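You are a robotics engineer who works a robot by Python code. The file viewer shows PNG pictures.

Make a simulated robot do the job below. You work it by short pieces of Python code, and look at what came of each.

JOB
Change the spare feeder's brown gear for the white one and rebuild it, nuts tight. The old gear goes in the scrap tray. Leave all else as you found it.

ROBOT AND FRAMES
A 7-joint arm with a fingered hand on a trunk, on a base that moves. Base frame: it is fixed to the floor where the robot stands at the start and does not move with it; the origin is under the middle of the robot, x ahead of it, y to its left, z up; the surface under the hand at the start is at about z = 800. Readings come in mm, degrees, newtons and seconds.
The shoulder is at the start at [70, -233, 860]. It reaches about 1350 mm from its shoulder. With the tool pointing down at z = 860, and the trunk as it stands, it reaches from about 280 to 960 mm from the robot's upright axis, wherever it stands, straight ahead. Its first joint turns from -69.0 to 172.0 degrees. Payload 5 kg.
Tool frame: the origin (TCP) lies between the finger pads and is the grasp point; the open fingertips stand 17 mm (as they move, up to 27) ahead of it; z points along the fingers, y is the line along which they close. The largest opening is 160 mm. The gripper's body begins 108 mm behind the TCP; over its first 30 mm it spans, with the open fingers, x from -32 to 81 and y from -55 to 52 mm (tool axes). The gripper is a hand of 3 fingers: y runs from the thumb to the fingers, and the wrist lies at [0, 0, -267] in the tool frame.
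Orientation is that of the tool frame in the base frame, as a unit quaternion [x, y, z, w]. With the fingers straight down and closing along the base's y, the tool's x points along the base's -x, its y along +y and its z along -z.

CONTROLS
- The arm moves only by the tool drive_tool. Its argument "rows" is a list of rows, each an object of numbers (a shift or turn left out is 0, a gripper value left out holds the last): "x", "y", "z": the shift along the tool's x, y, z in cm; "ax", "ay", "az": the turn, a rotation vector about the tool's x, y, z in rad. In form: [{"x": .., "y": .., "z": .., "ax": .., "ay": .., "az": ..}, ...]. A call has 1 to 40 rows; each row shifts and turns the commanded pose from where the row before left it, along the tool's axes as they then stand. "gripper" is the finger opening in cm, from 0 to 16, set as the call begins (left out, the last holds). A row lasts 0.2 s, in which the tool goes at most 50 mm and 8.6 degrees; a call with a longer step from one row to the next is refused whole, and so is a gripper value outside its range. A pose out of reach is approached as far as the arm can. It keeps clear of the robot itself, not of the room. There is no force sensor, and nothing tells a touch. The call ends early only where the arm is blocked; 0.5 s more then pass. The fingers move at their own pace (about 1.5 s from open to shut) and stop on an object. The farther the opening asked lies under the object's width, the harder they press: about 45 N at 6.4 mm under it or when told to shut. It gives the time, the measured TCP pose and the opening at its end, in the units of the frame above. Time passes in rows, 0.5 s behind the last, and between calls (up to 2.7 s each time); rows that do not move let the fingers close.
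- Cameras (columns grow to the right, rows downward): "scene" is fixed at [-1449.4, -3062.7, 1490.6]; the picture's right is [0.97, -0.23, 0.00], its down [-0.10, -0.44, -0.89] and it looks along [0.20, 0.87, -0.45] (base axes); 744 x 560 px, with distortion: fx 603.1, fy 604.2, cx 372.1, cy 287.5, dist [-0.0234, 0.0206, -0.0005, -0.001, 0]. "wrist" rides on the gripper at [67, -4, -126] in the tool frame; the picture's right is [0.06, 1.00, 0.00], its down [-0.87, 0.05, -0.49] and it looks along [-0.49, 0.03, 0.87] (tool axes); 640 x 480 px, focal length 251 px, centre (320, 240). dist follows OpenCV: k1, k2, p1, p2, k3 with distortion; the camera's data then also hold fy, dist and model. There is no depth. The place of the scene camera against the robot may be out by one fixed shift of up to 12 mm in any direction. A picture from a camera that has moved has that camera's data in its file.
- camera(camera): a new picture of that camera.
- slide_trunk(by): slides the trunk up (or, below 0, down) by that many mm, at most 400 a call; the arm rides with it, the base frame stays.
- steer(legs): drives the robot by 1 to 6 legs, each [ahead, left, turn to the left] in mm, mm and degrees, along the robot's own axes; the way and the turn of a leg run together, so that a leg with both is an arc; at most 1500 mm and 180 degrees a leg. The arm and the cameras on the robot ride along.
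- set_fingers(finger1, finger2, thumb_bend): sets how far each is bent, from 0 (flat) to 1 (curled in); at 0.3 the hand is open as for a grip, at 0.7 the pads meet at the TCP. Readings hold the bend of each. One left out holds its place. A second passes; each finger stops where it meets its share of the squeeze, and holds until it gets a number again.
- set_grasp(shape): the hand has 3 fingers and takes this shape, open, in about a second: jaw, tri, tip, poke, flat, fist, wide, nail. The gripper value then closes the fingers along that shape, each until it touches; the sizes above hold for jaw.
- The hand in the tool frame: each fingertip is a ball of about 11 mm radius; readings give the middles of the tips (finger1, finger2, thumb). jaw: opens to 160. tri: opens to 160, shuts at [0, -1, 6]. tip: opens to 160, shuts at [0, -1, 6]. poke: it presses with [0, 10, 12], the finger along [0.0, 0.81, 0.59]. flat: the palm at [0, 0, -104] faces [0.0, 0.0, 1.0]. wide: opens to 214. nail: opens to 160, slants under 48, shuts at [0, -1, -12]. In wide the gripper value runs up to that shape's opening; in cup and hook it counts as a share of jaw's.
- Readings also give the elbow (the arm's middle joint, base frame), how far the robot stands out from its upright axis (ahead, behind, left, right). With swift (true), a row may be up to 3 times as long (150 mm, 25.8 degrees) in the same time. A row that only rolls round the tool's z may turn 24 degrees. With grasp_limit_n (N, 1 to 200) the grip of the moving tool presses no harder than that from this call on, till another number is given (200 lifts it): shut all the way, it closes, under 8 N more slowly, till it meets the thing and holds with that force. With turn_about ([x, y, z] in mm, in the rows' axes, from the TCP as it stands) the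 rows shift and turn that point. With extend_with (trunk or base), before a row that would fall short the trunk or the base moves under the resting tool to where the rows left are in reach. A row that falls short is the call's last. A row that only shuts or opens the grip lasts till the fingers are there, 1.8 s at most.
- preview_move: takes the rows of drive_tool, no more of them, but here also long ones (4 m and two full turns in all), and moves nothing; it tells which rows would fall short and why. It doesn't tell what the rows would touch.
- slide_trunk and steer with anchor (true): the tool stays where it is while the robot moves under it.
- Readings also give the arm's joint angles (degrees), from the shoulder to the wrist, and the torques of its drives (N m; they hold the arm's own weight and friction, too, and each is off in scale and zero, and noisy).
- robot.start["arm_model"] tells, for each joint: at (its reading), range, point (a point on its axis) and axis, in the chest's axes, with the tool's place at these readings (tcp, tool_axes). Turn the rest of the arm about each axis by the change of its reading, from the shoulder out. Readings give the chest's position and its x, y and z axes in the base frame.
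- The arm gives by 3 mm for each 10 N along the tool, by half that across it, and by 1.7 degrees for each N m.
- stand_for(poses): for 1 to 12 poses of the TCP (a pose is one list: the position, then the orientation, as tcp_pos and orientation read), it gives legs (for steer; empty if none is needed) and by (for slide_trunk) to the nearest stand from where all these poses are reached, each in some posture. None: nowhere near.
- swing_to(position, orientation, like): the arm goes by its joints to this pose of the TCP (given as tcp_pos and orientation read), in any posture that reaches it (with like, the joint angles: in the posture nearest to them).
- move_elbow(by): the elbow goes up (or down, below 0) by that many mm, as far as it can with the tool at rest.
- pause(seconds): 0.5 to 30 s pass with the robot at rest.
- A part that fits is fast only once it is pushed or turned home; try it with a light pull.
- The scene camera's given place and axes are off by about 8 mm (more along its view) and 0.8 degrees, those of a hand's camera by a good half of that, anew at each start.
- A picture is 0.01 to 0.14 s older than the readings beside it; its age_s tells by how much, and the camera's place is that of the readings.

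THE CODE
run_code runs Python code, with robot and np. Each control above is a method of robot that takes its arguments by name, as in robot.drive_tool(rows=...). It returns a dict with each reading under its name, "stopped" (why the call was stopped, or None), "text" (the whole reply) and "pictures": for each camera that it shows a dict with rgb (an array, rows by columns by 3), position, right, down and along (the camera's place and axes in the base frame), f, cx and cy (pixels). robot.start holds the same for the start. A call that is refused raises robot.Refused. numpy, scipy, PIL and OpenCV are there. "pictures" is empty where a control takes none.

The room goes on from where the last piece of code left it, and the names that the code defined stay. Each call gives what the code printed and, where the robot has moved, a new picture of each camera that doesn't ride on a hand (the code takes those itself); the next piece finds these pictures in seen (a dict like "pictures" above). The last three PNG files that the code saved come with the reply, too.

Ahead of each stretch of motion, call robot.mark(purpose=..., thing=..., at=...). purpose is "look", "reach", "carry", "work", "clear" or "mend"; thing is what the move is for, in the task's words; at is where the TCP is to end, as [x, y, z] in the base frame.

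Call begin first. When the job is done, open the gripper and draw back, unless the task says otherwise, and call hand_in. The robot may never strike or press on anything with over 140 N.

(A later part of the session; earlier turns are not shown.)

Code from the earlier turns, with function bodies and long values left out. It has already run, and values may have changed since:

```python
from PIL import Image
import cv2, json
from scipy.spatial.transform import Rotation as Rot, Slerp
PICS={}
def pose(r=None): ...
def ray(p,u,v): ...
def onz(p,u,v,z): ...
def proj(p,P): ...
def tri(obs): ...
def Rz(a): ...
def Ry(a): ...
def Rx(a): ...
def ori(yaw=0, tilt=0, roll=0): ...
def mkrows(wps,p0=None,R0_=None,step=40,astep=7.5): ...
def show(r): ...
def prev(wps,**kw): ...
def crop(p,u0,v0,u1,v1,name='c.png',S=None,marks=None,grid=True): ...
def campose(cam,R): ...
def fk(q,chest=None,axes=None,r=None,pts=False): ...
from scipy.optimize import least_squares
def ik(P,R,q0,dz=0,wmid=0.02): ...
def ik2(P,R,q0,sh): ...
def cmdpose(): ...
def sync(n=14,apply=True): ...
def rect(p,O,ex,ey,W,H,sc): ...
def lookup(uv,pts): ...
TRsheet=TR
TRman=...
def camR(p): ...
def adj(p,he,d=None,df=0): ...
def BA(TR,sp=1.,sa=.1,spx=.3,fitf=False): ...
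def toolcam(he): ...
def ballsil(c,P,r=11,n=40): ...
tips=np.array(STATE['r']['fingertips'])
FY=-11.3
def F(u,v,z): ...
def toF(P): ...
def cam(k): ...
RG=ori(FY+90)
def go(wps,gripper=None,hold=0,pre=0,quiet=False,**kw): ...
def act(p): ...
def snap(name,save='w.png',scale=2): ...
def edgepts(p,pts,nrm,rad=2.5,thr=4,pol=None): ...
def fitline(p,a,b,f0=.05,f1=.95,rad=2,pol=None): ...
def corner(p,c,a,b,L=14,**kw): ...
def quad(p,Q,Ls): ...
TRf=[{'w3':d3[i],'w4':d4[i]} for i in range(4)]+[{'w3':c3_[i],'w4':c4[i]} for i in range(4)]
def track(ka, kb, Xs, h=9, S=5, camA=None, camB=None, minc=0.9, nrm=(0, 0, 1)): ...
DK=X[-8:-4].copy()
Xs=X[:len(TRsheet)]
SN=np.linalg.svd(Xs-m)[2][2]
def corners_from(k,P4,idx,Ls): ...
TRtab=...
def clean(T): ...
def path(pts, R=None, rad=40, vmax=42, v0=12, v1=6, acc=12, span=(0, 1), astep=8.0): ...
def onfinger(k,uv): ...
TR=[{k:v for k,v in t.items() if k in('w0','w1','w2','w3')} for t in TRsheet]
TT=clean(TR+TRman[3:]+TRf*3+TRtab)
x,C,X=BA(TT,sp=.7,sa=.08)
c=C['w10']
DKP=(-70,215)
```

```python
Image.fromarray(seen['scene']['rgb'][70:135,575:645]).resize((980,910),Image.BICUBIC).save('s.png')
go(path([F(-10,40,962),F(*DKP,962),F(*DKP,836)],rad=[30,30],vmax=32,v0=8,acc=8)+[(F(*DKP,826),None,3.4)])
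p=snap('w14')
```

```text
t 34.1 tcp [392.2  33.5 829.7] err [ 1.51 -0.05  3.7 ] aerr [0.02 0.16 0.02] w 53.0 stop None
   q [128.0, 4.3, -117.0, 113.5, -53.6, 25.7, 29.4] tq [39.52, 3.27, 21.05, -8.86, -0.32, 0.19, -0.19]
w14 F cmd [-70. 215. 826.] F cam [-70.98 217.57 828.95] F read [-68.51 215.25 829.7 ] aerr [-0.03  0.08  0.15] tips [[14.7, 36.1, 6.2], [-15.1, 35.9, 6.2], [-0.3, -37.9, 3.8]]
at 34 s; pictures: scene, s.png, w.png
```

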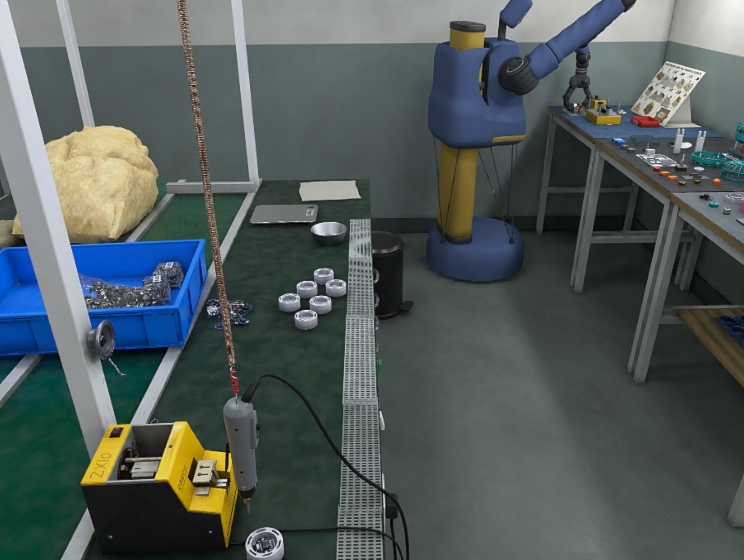

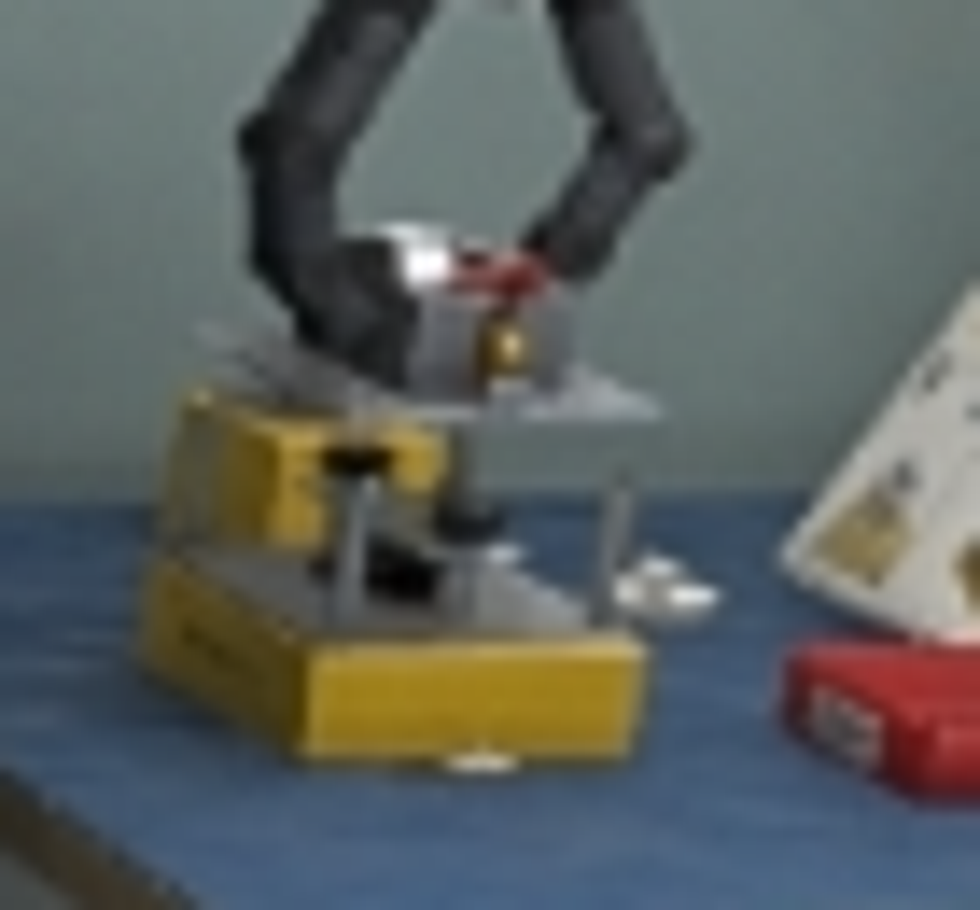

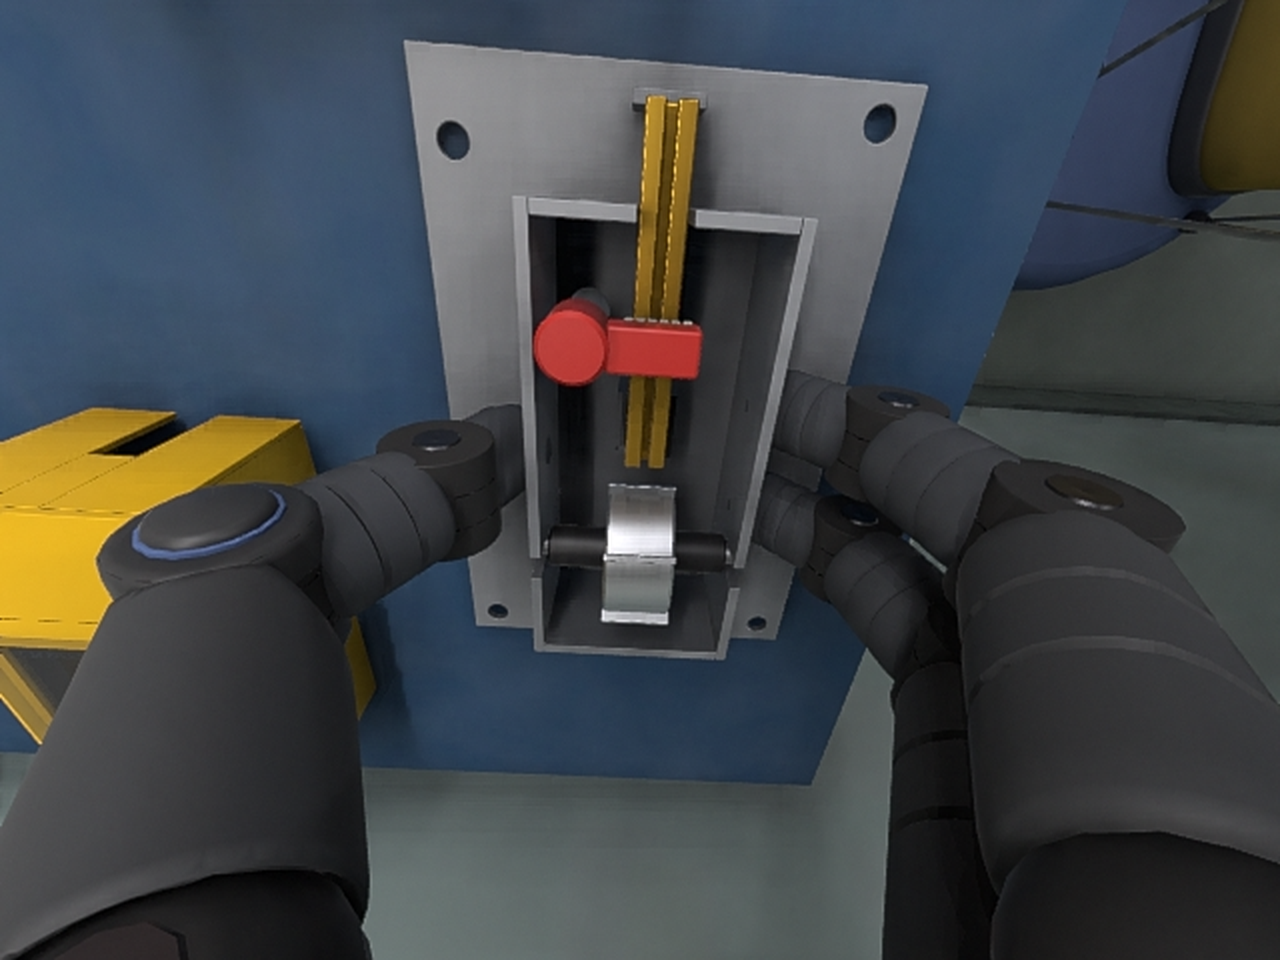

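```python
robot.mark(purpose='clear',thing="the feeder's deck",at=F(*DKP,900).tolist())
go([],gripper=78)
p=snap('w15',save='a.png')
robot.mark(purpose='reach',thing="the first nut",at=F(0,60,890).tolist())
go(path([F(*DKP,930),F(-25,40,965)],R=ori(FY),rad=60,span=(.22,1),astep=8.4))
p=snap('w16')
```

```text
t 35.3 tcp [391.8  34.3 826.6] err [1.11 0.75 0.6 ] aerr [ 0.07 -0.09  0.02] w 77.2 stop None
   q [127.9, 4.2, -117.0, 113.5, -53.6, 25.5, 29.3] tq [39.72, 2.35, 20.65, -8.33, -0.13, 0.14, -0.2]
w15 F cmd [-70. 215. 826.] F cam [-69.29 216.84 826.76] F read [-69.05 215.96 826.6 ] aerr [ 0.04 -0.08  0.1 ] tips [[14.4, 48.4, 6.2], [-15.0, 48.8, 6.3], [0.6, -51.6, 3.6]]
t 38.6 tcp [ 402.  -148.8  965. ] err [ 1.48 -1.92  0.  ] aerr [0.47 0.07 0.05] w 77.8 stop None
   q [134.7, 25.7, -111.6, 119.4, -69.0, 34.0, 103.4] tq [35.4, -6.31, 22.95, -10.42, -0.12, 0.13, -0.16]
w16 F cmd [-25.  40. 965.] F cam [-25.92  39.19 965.74] F read [-23.17  38.4  965.  ] aerr [0.53 0.07 0.01] tips [[14.4, 48.4, 6.2], [-15.0, 48.8, 6.3], [0.0, -51.2, 4.5]]
at 39 s; pictures: scene, a.png, w.png
```

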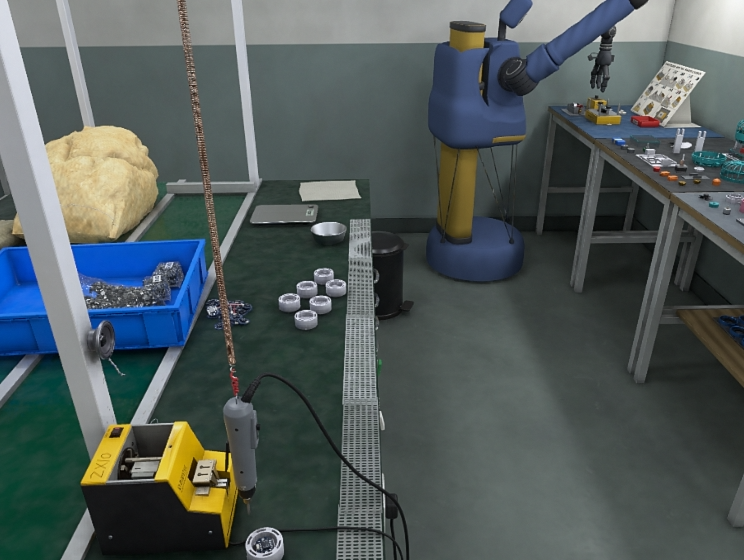

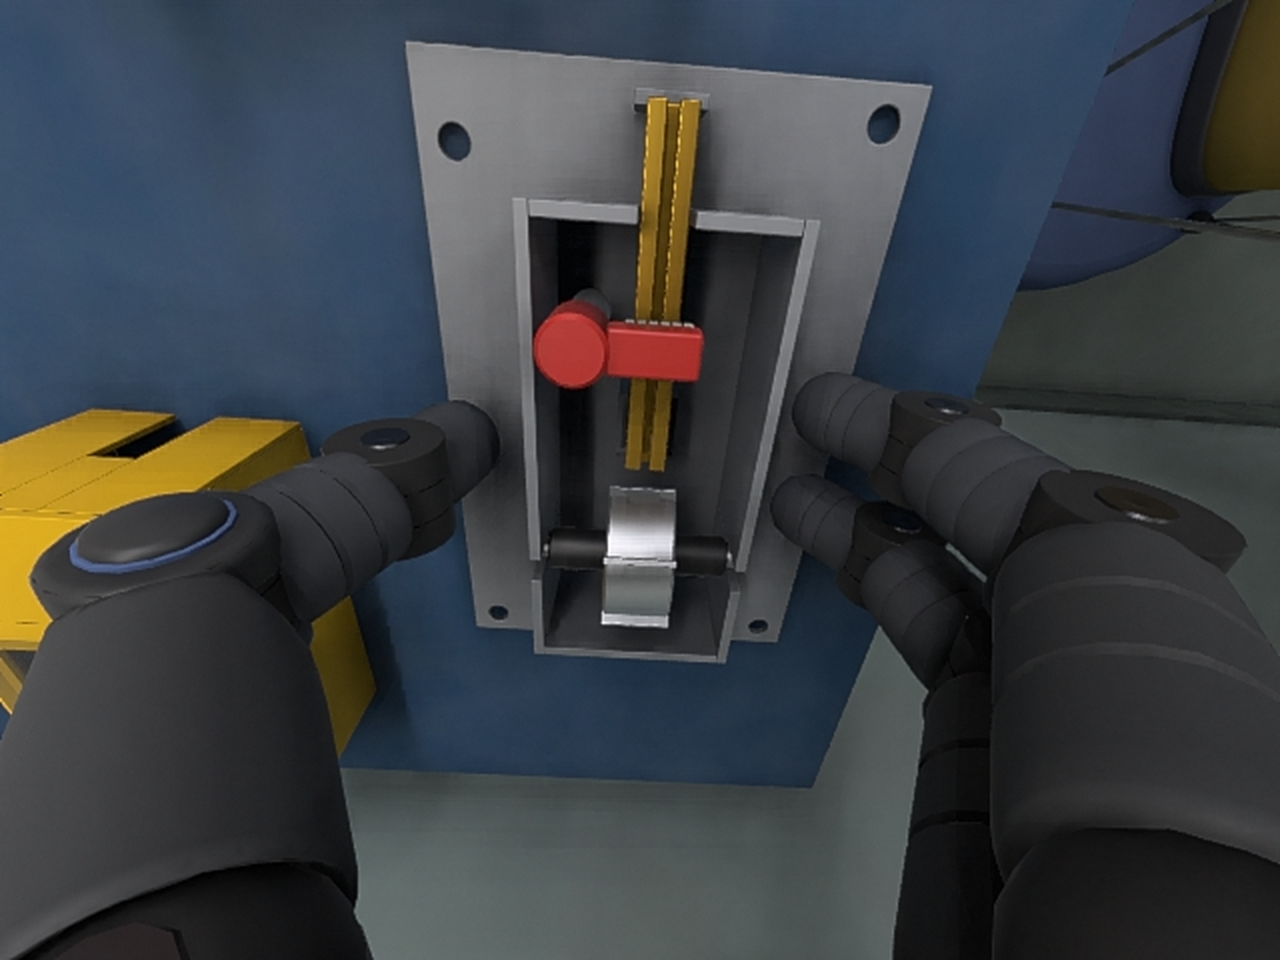

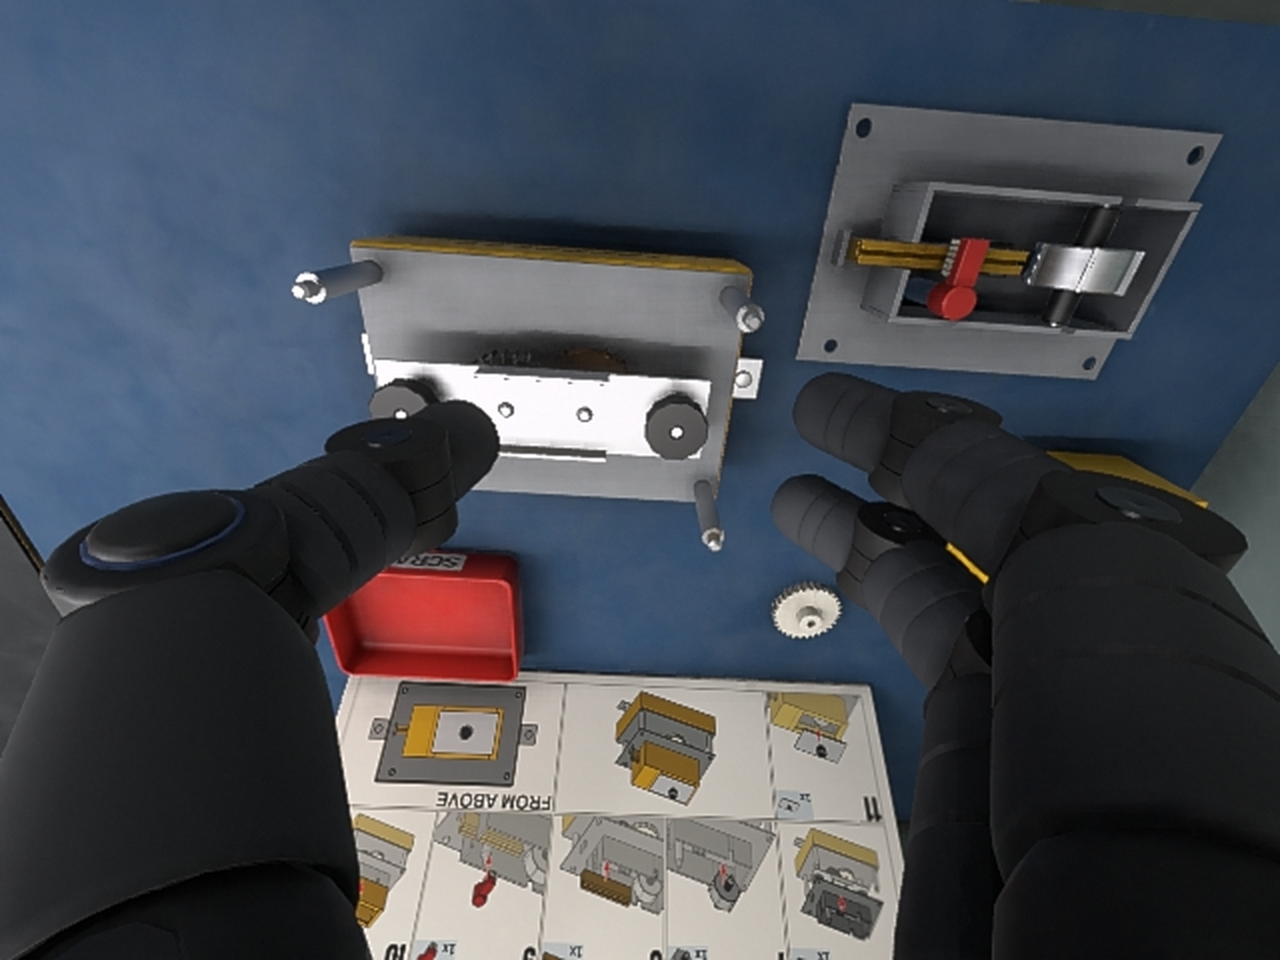

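```python
def avg(name,n=6):
    ims=[PICS[name]['rgb']]+[robot.camera(camera='wrist')['pictures']['wrist']['rgb'] for _ in range(n)]
    print([int(i.mean()) for i in ims])
    PICS[name]['dark']=min(ims,key=lambda i:i.mean())
    PICS[name]['rgb']=np.mean(ims,0).round().astype(np.uint8)
avg('w16')
crop('w16',135,110,395,285,'a.png')
crop('w16',225,160,375,245,'b.png')
tc=toolcam(x[:6])
def onx(c,u,v,xx):
    o,d=ray(c,u,v);return o+d*(xx-o[0])/d[0]
for k,pts in dict(w12=[(449.5,200),(541,245),(218,219),(104,255)],w4=[(492,206),(584,256),(173,217),(58,266)],w0=[(527,210),(581,255),(123,215),(88,262)]).items():
    print(k,PICS[k].get('tips',tips).round(0).tolist(),[onx(tc,*uv,xx).round(0).tolist() for uv,xx in zip(pts,(27,28,13,15))])
```

```text
[76, 83, 81, 74, 70, 76, 78]
w12 [[15.0, 36.0, 6.0], [-15.0, 36.0, 6.0], [-0.0, -38.0, 4.0]] [[27.0, 56.0, -13.0], [28.0, 66.0, -52.0], [13.0, -45.0, -17.0], [15.0, -69.0, -52.0]]
w4 [[15.0, 60.0, 6.0], [-15.0, 60.0, 6.0], [-0.0, -62.0, 5.0]] [[27.0, 72.0, -17.0], [28.0, 75.0, -57.0], [13.0, -65.0, -18.0], [15.0, -77.0, -59.0]]
w0 [[15.0, 89.0, 6.0], [-15.0, 90.0, 6.0], [1.0, -92.0, 5.0]] [[27.0, 86.0, -20.0], [28.0, 74.0, -57.0], [13.0, -86.0, -19.0], [15.0, -70.0, -56.0]]
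at 39 s; pictures: a.png, b.png
```

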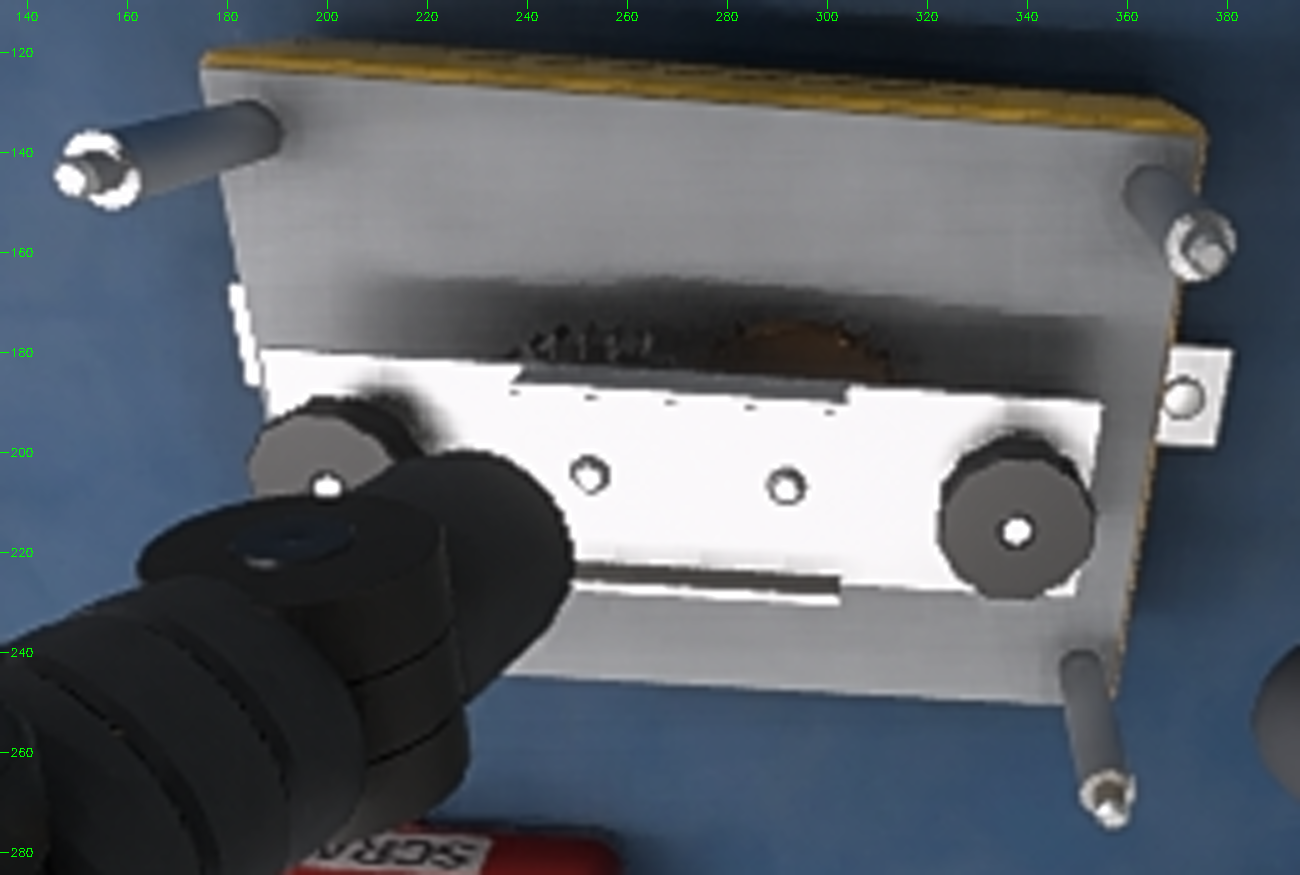

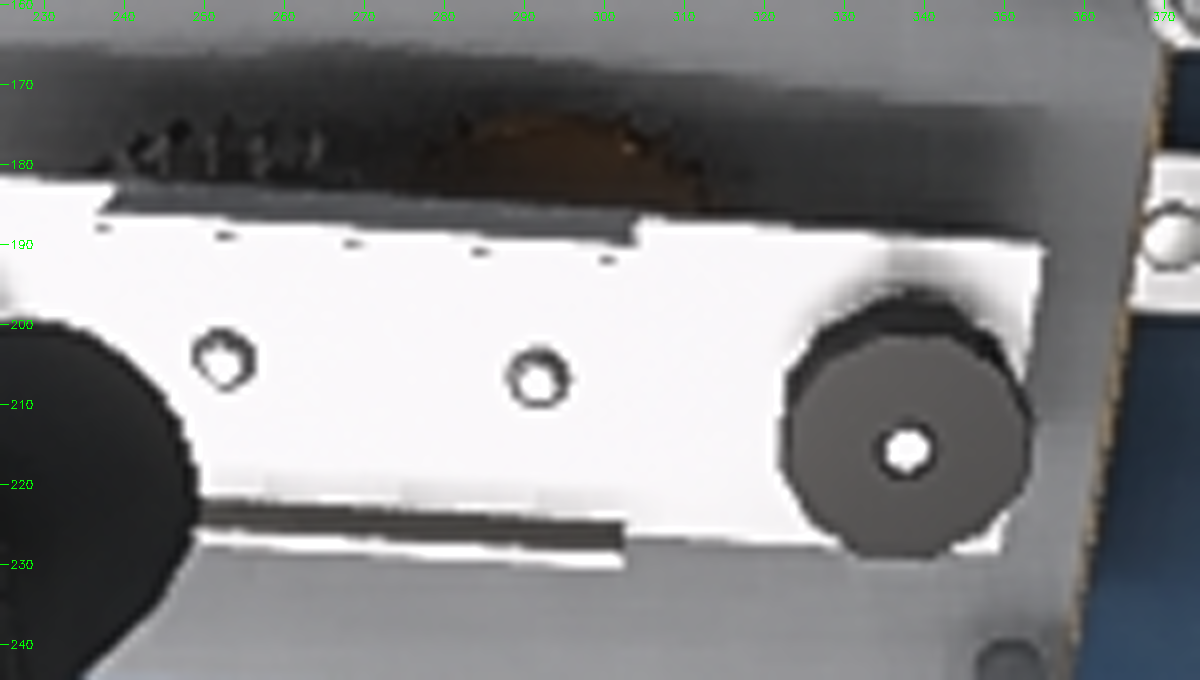

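```python
HE=np.array([0.35,0.1,9.3,0.05,-0.22,-0.22])
c=cam('w16')
def onu(c,u,v,uu=0):
    o,d=ray(c,u,v);o=toF(o);d=d@Rz(FY);return o+d*(uu-o[0])/d[0]
def fz(c,u,v,z): return toF(onz(c,u,v,z))
for n,uv in dict(nutL=(337.8,215.5),nutR=(200,206.5),axB=(291.8,206.6),axK=(252.5,204.2),tab=(371.3,189)).items(): print(n,onu(c,*uv))
print('nut dia',fz(c,322,215,888),fz(c,353.5,215,888))
for z in (870,875,880): print('bridge',z,[fz(c,*uv,z).round(1).tolist() for uv in[(355.3,190),(349.5,228.5),(186.5,179.5),(304.3,186.3),(302.5,226.5),(239,182.3)]])
print('posts',[fz(c,*uv,893).round(1).tolist() for uv in[(155,143.5),(374.8,158.7),(356,268.5)]])
for z in(900,903): print('pin tips',[fz(c,*uv,z).round(1).tolist() for uv in[(148.7,145.3),(376,160.3),(357.3,272.3)]])
for z in(840,843): print('base',[fz(c,*uv,z).round(1).tolist() for uv in[(175,123),(375,137),(357.5,250.5),(184,135.5),(365.5,149),(351,244)]])
print('deck parked',[fz(c,*uv,802).round(1).tolist() for uv in[(425.3,51),(611.5,66.5),(547,190),(398,180)]])
print('white',fz(c,405.3,311.7,819))
```

```text
nutL [  0.    57.64 881.91]
nutR [  0.   -62.46 879.32]
axB [  0.    16.07 867.45]
axK [  0.   -19.94 867.11]
tab [  0.   102.68 798.98]
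nut dia [ -2.28  43.53 888.  ] [ -3.92  70.23 888.  ]
bridge 870 [[-20.1, 71.9, 870.0], [17.9, 71.4, 870.0], [-20.4, -74.3, 870.0], [-20.7, 27.0, 870.0], [18.5, 26.6, 870.0], [-20.7, -29.5, 870.0]]
bridge 875 [[-21.7, 71.1, 875.0], [15.5, 70.6, 875.0], [-22.0, -71.7, 875.0], [-22.2, 27.2, 875.0], [16.1, 26.8, 875.0], [-22.3, -28.0, 875.0]]
bridge 880 [[-23.3, 70.2, 880.0], [13.0, 69.7, 880.0], [-23.5, -69.2, 880.0], [-23.8, 27.4, 880.0], [13.6, 27.0, 880.0], [-23.8, -26.5, 880.0]]
posts [[-52.7, -80.0, 893.0], [-52.0, 79.2, 893.0], [47.7, 78.7, 893.0]]
pin tips [[-52.5, -80.4, 900.0], [-52.3, 78.7, 900.0], [46.9, 78.8, 900.0]]
pin tips [[-53.1, -78.5, 903.0], [-52.9, 78.0, 903.0], [44.7, 78.1, 903.0]]
base [[-61.4, -89.9, 840.0], [-61.1, 88.4, 840.0], [60.1, 89.1, 840.0], [-51.5, -84.1, 840.0], [-50.2, 81.3, 840.0], [52.0, 80.6, 840.0]]
base [[-61.7, -88.4, 843.0], [-61.4, 87.7, 843.0], [58.3, 88.4, 843.0], [-52.0, -82.6, 843.0], [-50.7, 80.8, 843.0], [50.3, 80.0, 843.0]]
deck parked [[-132.0, 129.8, 802.0], [-131.6, 306.6, 802.0], [-12.4, 306.5, 802.0], [-13.3, 130.6, 802.0]]
white [171.82 176.88 819.  ]
at 39 s; pictures: none, as the robot has not moved
```

```python
robot.mark(purpose='reach',thing="the right nut",at=F(0,-61,888).tolist())
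go(path([F(0,-61,932)],R=ori(-66)),gripper=32)
p=snap('w17',save=None); avg('w17')
Image.fromarray(p['rgb']).resize((1280,960),Image.LANCZOS).save('w.png')
crop('w17',230,110,440,300,'a.png')
```

```text
t 40.7 tcp [ 405.4 -249.4  933.7] err [0.15 1.42 1.7 ] aerr [-0.06 -0.1   0.08] w 31.6 stop None
   q [135.4, 34.6, -117.5, 123.4, -70.3, 30.2, 150.6] tq [33.74, -7.85, 22.35, -9.21, -0.2, -0.2, -0.25]
w17 F cmd [ -0. -61. 932.] F cam [ -1.9  -59.56 933.6 ] F read [ -0.13 -59.58 933.7 ] aerr [-0.16 -0.07  0.31] tips [[15.2, 25.3, 6.7], [-15.3, 25.5, 7.1], [-0.7, -27.3, 5.3]]
[78, 78, 78, 79, 77, 82, 79]
at 41 s; pictures: scene, w.png, a.png
```

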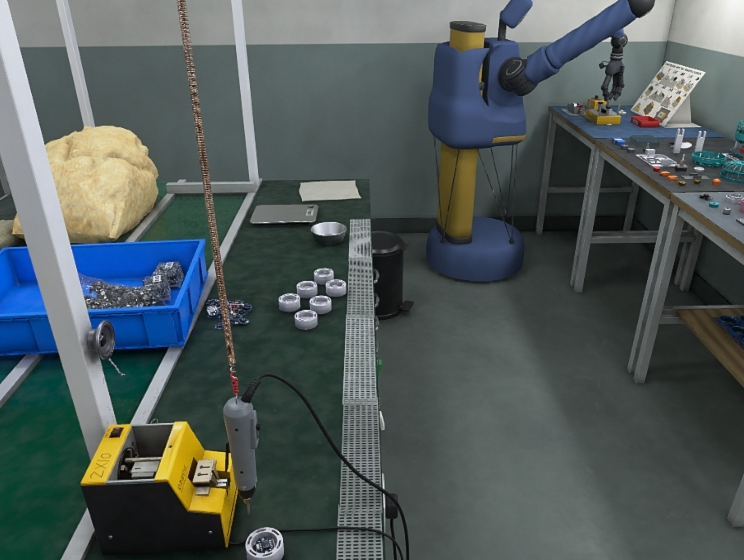

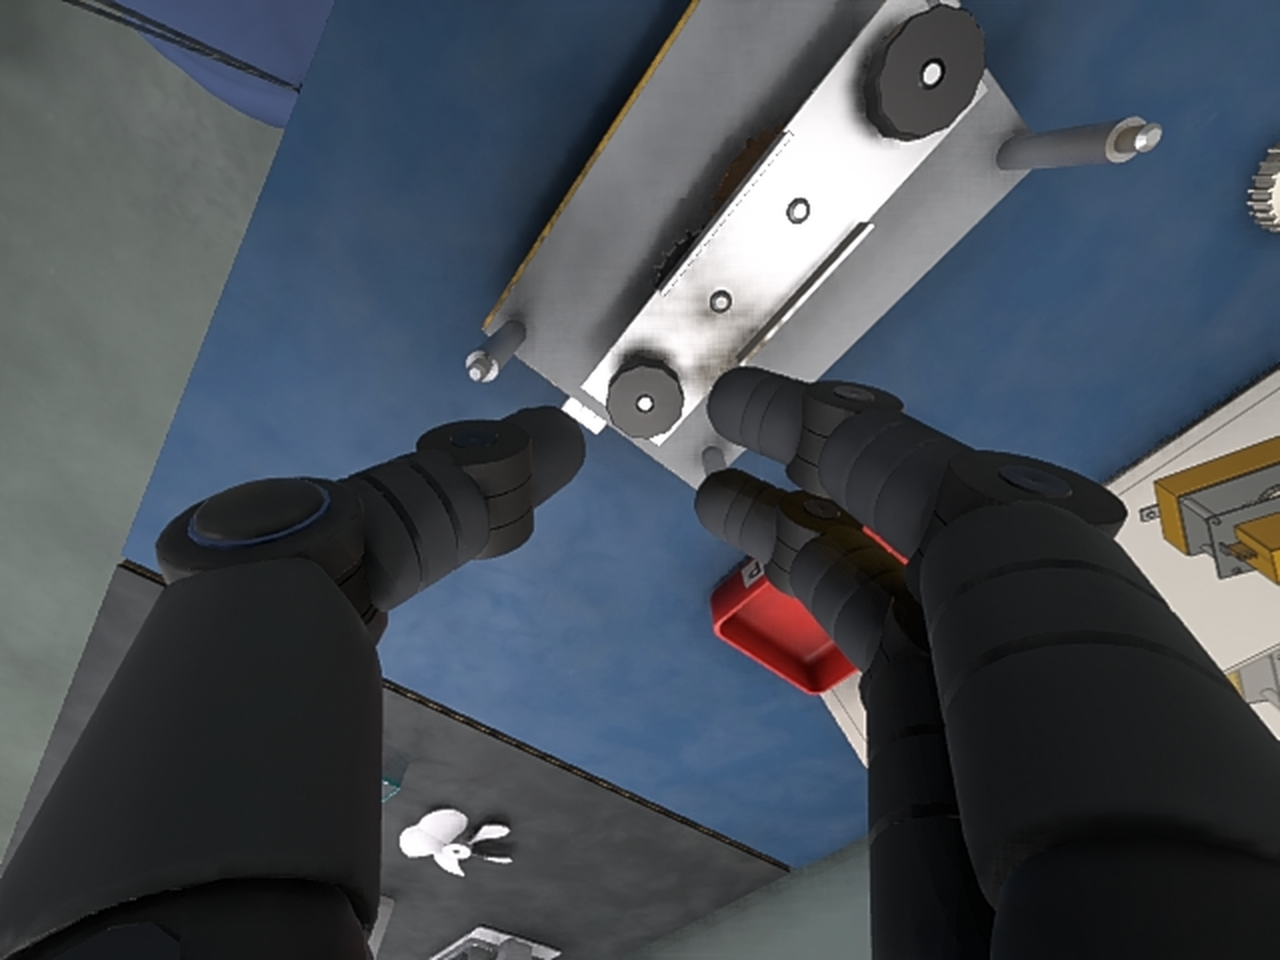

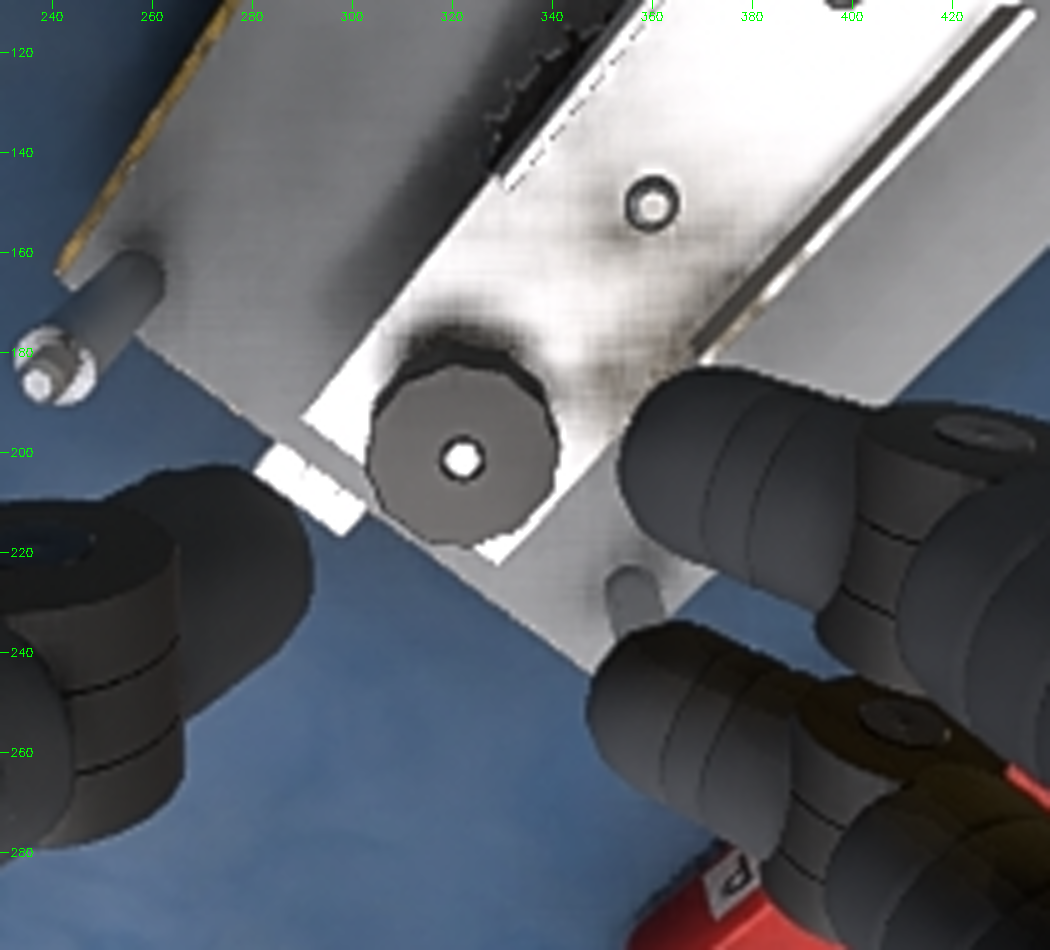

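```python
def circ(c,P,r,n=48,a0=0,a1=360):
    t=np.radians(np.linspace(a0,a1,n,endpoint=(a1-a0<360))+FY);return np.array(P)+r*np.c_[np.cos(t),np.sin(t),0*t]
def fitcirc(c,uv,z,r,rad=2,pol=None,a=(0,360),fixr=False,n=48,it=3,thr=4,excl=None,full=False):
    P=onz(c,*uv,z)
    for _ in range(it):
        q=proj(c,circ(c,P,r,n,*a)); q2=proj(c,circ(c,P+[0,0,0],r,n,a[0]+.5,a[1]+.5)); t=q2-q; t/=np.linalg.norm(t,axis=1)[:,None]; nr=np.c_[t[:,1],-t[:,0]]
        nr*=np.sign(((q-proj(c,P))*nr).sum(1))[:,None]
        E,ok=edgepts(c,q,nr,rad,thr=thr,pol=pol)
        if excl is not None: ok&=~np.array([excl(*e) for e in E])
        E=E[ok]; W=np.array([onz(c,*e,z)[:2] for e in E])
        s_=least_squares(lambda x:np.linalg.norm(W-x[:2],axis=1)-(r if fixr else x[2]),np.r_[P[:2],r],loss='cauchy',f_scale=.25)
        P=np.r_[s_.x[:2],z]; r=r if fixr else s_.x[2]; rad=max(1.25,rad*.7)
    if full: return P,r,E,s_.fun
    return proj(c,P)[0],r
w16,w17=PICS['w16'],PICS['w17']; c16,c17=cam('w16'),cam('w17')
DARKOUT=(-1,-1,-1)
L={}
L['studL']={'w16':fitcirc(c16,(337.8,215.5),882,2.2,pol=DARKOUT),'w17':fitcirc(c17,(466,36.3),882,2.2,pol=DARKOUT)}
L['studR']={'w16':((200.2,207),0),'w17':fitcirc(c17,(322.2,201.2),882,2.2,pol=DARKOUT)}
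L['nutL']={'w16':fitcirc(c16,(337.8,215),882,13.5),'w17':fitcirc(c17,(465,36),882,13.5)}
L['nutR']={'w16':fitcirc(c16,(200,206),882,13.5,excl=lambda u,v:v>203-(u-200)*.25),'w17':fitcirc(c17,(322.2,201),882,13.5)}
L['holeB']={'w16':fitcirc(c16,(291.8,206.6),868,3.5,pol=(1,1,1)),'w17':fitcirc(c17,(398.5,105),868,3.5,pol=(1,1,1))}
L['holeK']={'w16':fitcirc(c16,(252.5,204.2),868,3.5,pol=(1,1,1)),'w17':fitcirc(c17,(360,150.3),868,3.5,pol=(1,1,1))}
L['pinNR']={'w16':fitcirc(c16,(148.7,145.3),901,2,pol=DARKOUT),'w17':fitcirc(c17,(237.3,186.3),901,2,pol=DARKOUT)}
L['pinFL']={'w16':fitcirc(c16,(357.3,272.3),901,2,pol=DARKOUT),'w17':fitcirc(c17,(574.5,68),901,2,pol=DARKOUT)}
L['brNR']={'w16':(corner(w16,(186.5,179.5),(235,182),(188.5,193),L=12),0),'w17':(corner(w17,(290.2,193.2),(329,146),(303,202),L=12),0)}
L['brFL']={'w16':(np.array([349.5,228.6]),0),'w17':(corner(w17,(494,45),(437,110),(487,36),L=10),0)}
L['baseNR']={'w16':(np.array([175,123.3]),0),'w17':(np.array([241,164.3]),0)}
L['baseFL']={'w16':(np.array([357.5,250.5]),0),'w17':(np.array([517,86]),0)}
for k,v in L.items(): print(k,{a:(np.round(b[0],1).tolist(),round(b[1],2)) for a,b in v.items()})
L.pop('baseFL')
TRm=[{a:np.array(b[0]) for a,b in v.items()} for v in L.values()]
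crop('w17',380,0,600,130,'a.png',marks=[t['w17'] for t in TRm])
TR=[{k:v for k,v in t.items() if k in('w0','w1','w2','w3')} for t in TRsheet]
for k in('w16','w17'):
    res=track('w3',k,Xs,h=7,nrm=SN,minc=.93); n=0
    for t,r_,X_ in zip(TR,res,Xs):
        if r_ is not None and 8<r_[0]<632 and 8<r_[1]<472 and not onfinger(k,r_): t[k]=r_;n+=1
    print(k,n)
TT=clean(TR+TRman[3:]+TRf*3+TRm*3)
x,C,X=BA(TT,sp=.8,sa=.09)
for k,X_ in zip(L,X[-len(L):]): print(k,toF(X_))
print(toF(X[-3*len(L)-8:-3*len(L)]))
```

```text
studL {'w16': ([337.9, 215.8], np.float64(2.21)), 'w17': ([465.5, 36.5], np.float64(2.16))}
studR {'w16': ([200.2, 207.0], 0), 'w17': ([322.0, 201.5], np.float64(2.27))}
nutL {'w16': ([337.9, 215.3], np.float64(13.97)), 'w17': ([465.6, 36.6], np.float64(13.49))}
nutR {'w16': ([200.3, 207.2], np.float64(13.03)), 'w17': ([321.7, 201.7], np.float64(13.73))}
holeB {'w16': ([291.8, 206.9], np.float64(3.71)), 'w17': ([398.7, 105.1], np.float64(3.75))}
holeK {'w16': ([252.5, 204.4], np.float64(3.69)), 'w17': ([359.9, 150.4], np.float64(3.86))}
pinNR {'w16': ([148.6, 145.5], np.float64(1.92)), 'w17': ([237.0, 186.6], np.float64(1.71))}
pinFL {'w16': ([357.3, 272.2], np.float64(2.86)), 'w17': ([575.6, 68.7], np.float64(1.96))}
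brNR {'w16': ([187.3, 179.2], 0), 'w17': ([289.9, 193.2], 0)}
brFL {'w16': ([349.5, 228.6], 0), 'w17': ([493.1, 45.0], 0)}
baseNR {'w16': ([175.0, 123.3], 0), 'w17': ([241.0, 164.3], 0)}
baseFL {'w16': ([357.5, 250.5], 0), 'w17': ([517, 86], 0)}
w16 76
w17 4
he [ 0.39  1.08  8.38 -0.09 -0.18 -0.26  0.  ] sd [0.45 0.82 0.97 0.08 0.09 0.1  0.01] rms px 0.11 cost 116.6
   w0 [-0.54 -0.79 -0.21 -0.09 -0.01  0.02]
   w1 [0.24 1.02 0.12 0.07 0.07 0.03]
   w10 [-0.21  0.38 -0.51  0.05 -0.02  0.01]
   w16 [ 1.61 -0.58  1.27 -0.15  0.02  0.04]
   w17 [-0.31 -0.45 -0.22 -0.02 -0.26 -0.09]
   w2 [ 0.43 -0.1  -0.27 -0.    0.04 -0.06]
   w3 [-1.29  0.99 -0.59  0.06  0.09 -0.07]
   w4 [-0.53  0.26  0.89 -0.31 -0.01  0.08]
   w5 [ 0.42 -0.3   0.    0.17 -0.01 -0.  ]
   w6 [ 0.4  -0.05  0.37  0.12  0.02 -0.  ]
   w7 [-0.05 -0.18 -0.54 -0.01  0.01  0.07]
studL [  0.88  56.76 888.76]
studR [  0.59 -59.6  888.74]
nutL [  0.91  56.88 888.11]
nutR [  0.73 -59.82 888.45]
holeB [  0.66  15.98 875.7 ]
holeK [  0.54 -18.92 875.91]
pinNR [-49.52 -80.98 902.77]
pinFL [ 51.41  79.15 900.28]
brNR [-18.02 -73.99 873.33]
brFL [ 20.25  70.84 873.21]
baseNR [-59.16 -87.19 850.  ]
[[-59.44 -89.05 895.09]
 [-59.15  87.56 896.27]
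 [ 59.28  87.84 896.02]
 [ 58.79 -88.83 896.2 ]
 [-31.98 -63.26 952.47]
 [-32.17  62.28 952.93]
 [ 31.92  62.55 952.71]
 [ 31.36 -63.03 952.67]]
at 41 s; pictures: a.png
```

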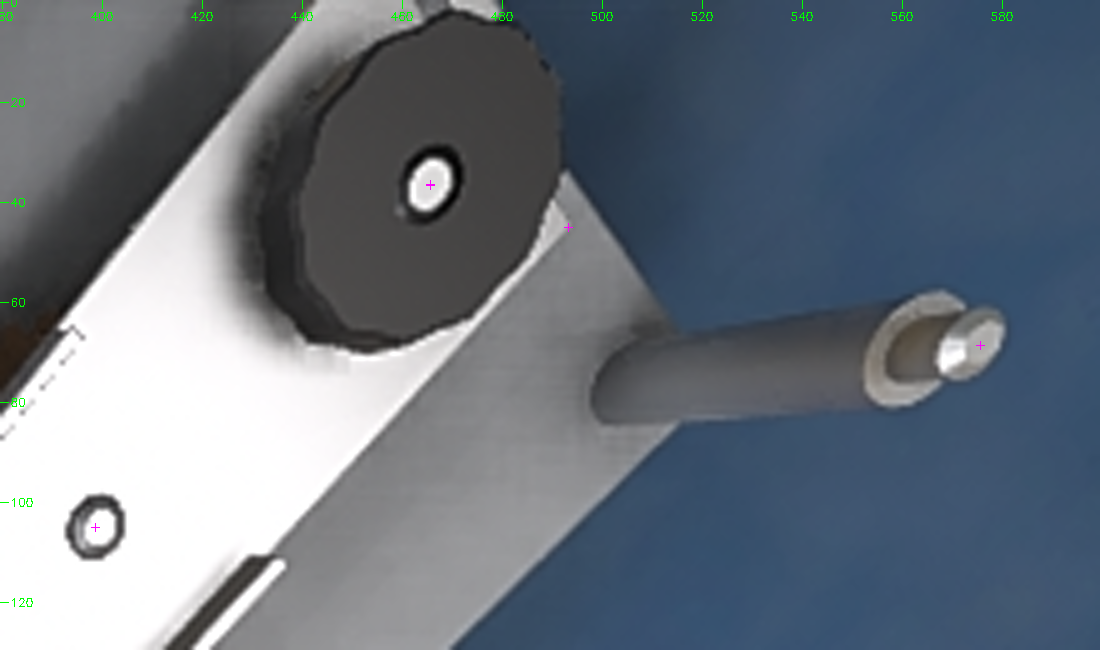

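```python
HE=np.array([0.35,0.5,8.9,-0.03,-0.2,-0.24])
tc=toolcam(HE); print('true cam in tool',tc['position'])
def fitball(k,P,r,arc):
    c=dict(tc);c['rgb']=PICS[k]['rgb'];P=np.array(P,float);P0=P.copy()
    for it in range(3):
        q=ballsil(c,P,r,72);m=proj(c,P)[0];n=q-m;n/=np.linalg.norm(n,axis=1)[:,None]
        an=np.degrees(np.arctan2(n[:,1],n[:,0]))%360
        sel=((an-arc[0])%360)<(arc[1]-arc[0])%360
        E,ok=edgepts(c,q[sel],n[sel],3 if it==0 else 1.5,thr=5);E=E[ok]
        D=np.array([ray(c,*e)[1] for e in E])
        def f(x):
            Q=np.r_[x[:2],P0[2]]-c['position'];return np.r_[np.linalg.norm(np.cross(D,Q),axis=1)-x[2],(x[2]-r)*.5]
        s_=least_squares(f,np.r_[P[:2],r],loss='cauchy',f_scale=.2);P=np.r_[s_.x[:2],P0[2]]
    return P,s_.x[2]
for k in('w4','w10','w16','w17'):
    t=PICS[k]['tips'];out=[]
    for P,r,arc in zip(t,(10,10,12),((140,280),(140,280),(260,40))):
        P=P.copy();P[2]=6 if r==10 else 5;P[0]=np.round(P[0]/15)*15
        Q,rr=fitball(k,P,r,arc);out.append(((Q-P)[:2].round(1).tolist(),round(rr,1)))
    print(k,out)
caps=dict(w17=[(426.5,196.3),(517,240),(236.5,219.5),(130,254.5)],w12=[(449.5,200),(541,245),(218,219),(104,255)],w4=[(492,206),(584,256),(173,217),(58,266)],w0=[(527,210),(581,255),(123,215),(88,262)])
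for xx in(24,26,28): print('finger',xx,[(onx(tc,*v[0],xx)[1:]-[PICS[k].get('tips',tips)[0][1],6]).round(1).tolist() for k,v in caps.items()])
for xx in(11,13,15): print('thumb',xx,[(onx(tc,*v[2],xx)[1:]-[PICS[k].get('tips',tips)[2][1],5]).round(1).tolist() for k,v in caps.items()])
crop('w17',60,190,320,330,'a.png')
```

```text
true cam in tool [  62.13   -2.95 -118.89]
w4 [([1.1, 1.4], np.float64(10.2)), ([0.7, 1.4], np.float64(10.0)), ([0.4, 0.3], np.float64(12.0))]
w10 [([1.1, 1.3], np.float64(10.0)), ([0.6, 0.5], np.float64(10.1)), ([0.6, 0.7], np.float64(11.9))]
w16 [([0.8, 2.3], np.float64(10.3)), ([0.3, 1.8], np.float64(10.2)), ([0.5, 1.0], np.float64(11.8))]
w17 [([1.1, 2.0], np.float64(10.2)), ([0.5, 2.4], np.float64(10.4)), ([0.6, 1.3], np.float64(11.5))]
finger 24 [[25.4, -8.7], [24.4, -12.1], [18.3, -16.7], [3.4, -19.2]]
finger 26 [[22.6, -14.8], [21.1, -18.0], [14.1, -22.4], [-1.6, -24.7]]
finger 28 [[19.8, -20.9], [17.7, -23.9], [9.8, -28.1], [-6.6, -30.3]]
thumb 11 [[-11.2, -18.9], [-8.8, -19.5], [-4.6, -20.2], [3.6, -21.2]]
thumb 13 [[-9.8, -23.0], [-7.1, -23.6], [-2.1, -24.3], [7.0, -25.2]]
thumb 15 [[-8.4, -27.1], [-5.4, -27.7], [0.4, -28.3], [10.3, -29.2]]
at 41 s; pictures: a.png
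```

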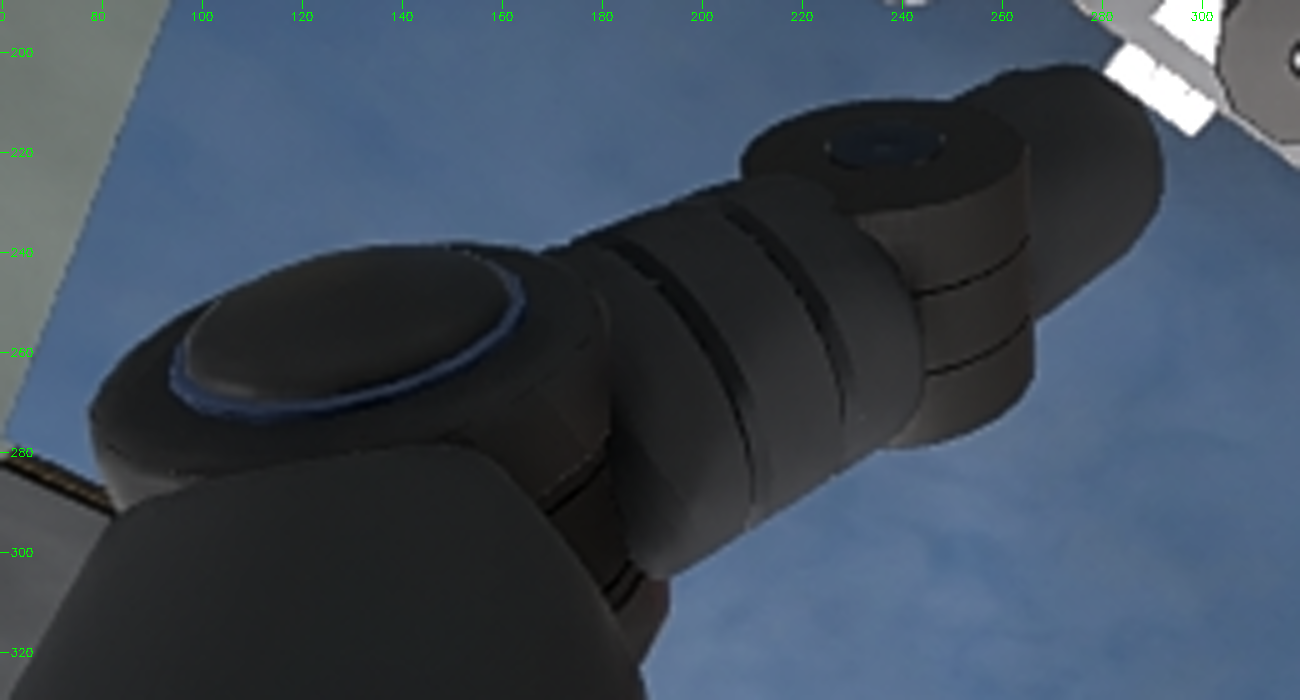

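```python
PCT=np.array([66.3,-4.6,-126.4]); tc=toolcam(HE); TCP_=tc['position'].copy(); TCR=np.array([tc['right'],tc['down'],tc['along']]).T
MAP={k:toF(X_) for k,X_ in zip(L,X[-len(L):])}
MAP['holeB'][2]=MAP['holeK'][2]=875.8
def camat(p,pos,R):
    c=dict(p);c['position']=pos+R@TCP_;c['right'],c['down'],c['along']=(R@TCR).T;c['cx']=319.5;c['cy']=239.5;return c
def prior(k):
    p=PICS[k];a,R=act(p);return (a+p['tcp'])/2,Rot.from_matrix([R,p['R']]).mean().as_matrix()
def pnp(k,obs,spx=.25,verbose=True):
    p=PICS[k];a,R=prior(k);P=np.array([F(*o[0]) for o in obs]);uv=np.array([o[1] for o in obs])
    def f(x): return np.r_[((proj(camat(p,a+x[:3],Rot.from_rotvec(np.radians(x[3:])).as_matrix()@R),P)-uv)/spx).ravel(),x[:3]/.8,x[3:]/.1]
    s_=least_squares(f,np.zeros(6),loss='soft_l1',f_scale=2);x=s_.x
    p['tp'],p['tR']=a+x[:3],Rot.from_rotvec(np.radians(x[3:])).as_matrix()@R
    if verbose: print(k,'pnp F',toF(p['tp']),'true-cmd',toF(p['tp'])-toF(p['cp']),'ang',np.degrees(Rot.from_matrix(p['tR']@p['cR'].T).as_rotvec())@Rz(FY),'d',x,'res px',np.abs(s_.fun[:-6]*spx).max().round(2))
    return camat(p,p['tp'],p['tR'])
def cam(k):
    p=PICS[k]
    if 'tp' in p: return camat(p,p['tp'],p['tR'])
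    if 'cp' in p: return camat(p,*prior(k))
    return adj(p,HE)
for k in('w16','w17'): pnp(k,[(MAP[n],L[n][k][0]) for n in L])
NR=np.array([0.7,-59.75]); NL=np.array([0.9,56.8]); NOFF=np.array([0,1.6,0])
def nutpose(N,z,yaw,corr=(0,0,0)): 
    R=ori(yaw); return F(N[0]+corr[0],N[1]+corr[1],z+corr[2])-R@NOFF,R
P_,R_=nutpose(NR,893,-72)
go(path([P_+[0,0,12],P_],R=R_,rad=5,v0=10,v1=3,acc=5,span=(0,.6)),gripper=28)
p=snap('w18')
```

```text
w16 pnp F [-24.33  39.71 967.79] true-cmd [ 0.67 -0.29  2.79] ang [0.41 0.17 0.08] d [ 0.59  0.31  2.42 -0.06  0.02  0.05] res px 0.29
w17 pnp F [ -0.67 -59.26 934.23] true-cmd [-0.67  1.74  2.23] ang [-0.09 -0.17  0.24] d [ 0.07 -0.24  0.58 -0.01 -0.07  0.05] res px 0.39
t 42.1 tcp [ 402.9 -250.   893.9] err [-1.76  0.22  0.9 ] aerr [0.13 0.19 0.07] w 27.3 stop None
   q [132.2, 34.8, -118.3, 124.7, -68.7, 26.4, 157.7] tq [34.71, -9.0, 21.59, -7.45, 0.04, -0.29, -0.24]
w18 F cmd [ -0.7  -60.53 893.  ] F cam [ -0.87 -58.32 894.29] F read [ -2.46 -60.66 893.9 ] aerr [0.14 0.14 0.25] tips [[15.1, 23.6, 5.6], [-14.5, 25.7, 6.4], [-0.2, -26.2, 5.2]]
at 42 s; pictures: scene, w.png
```

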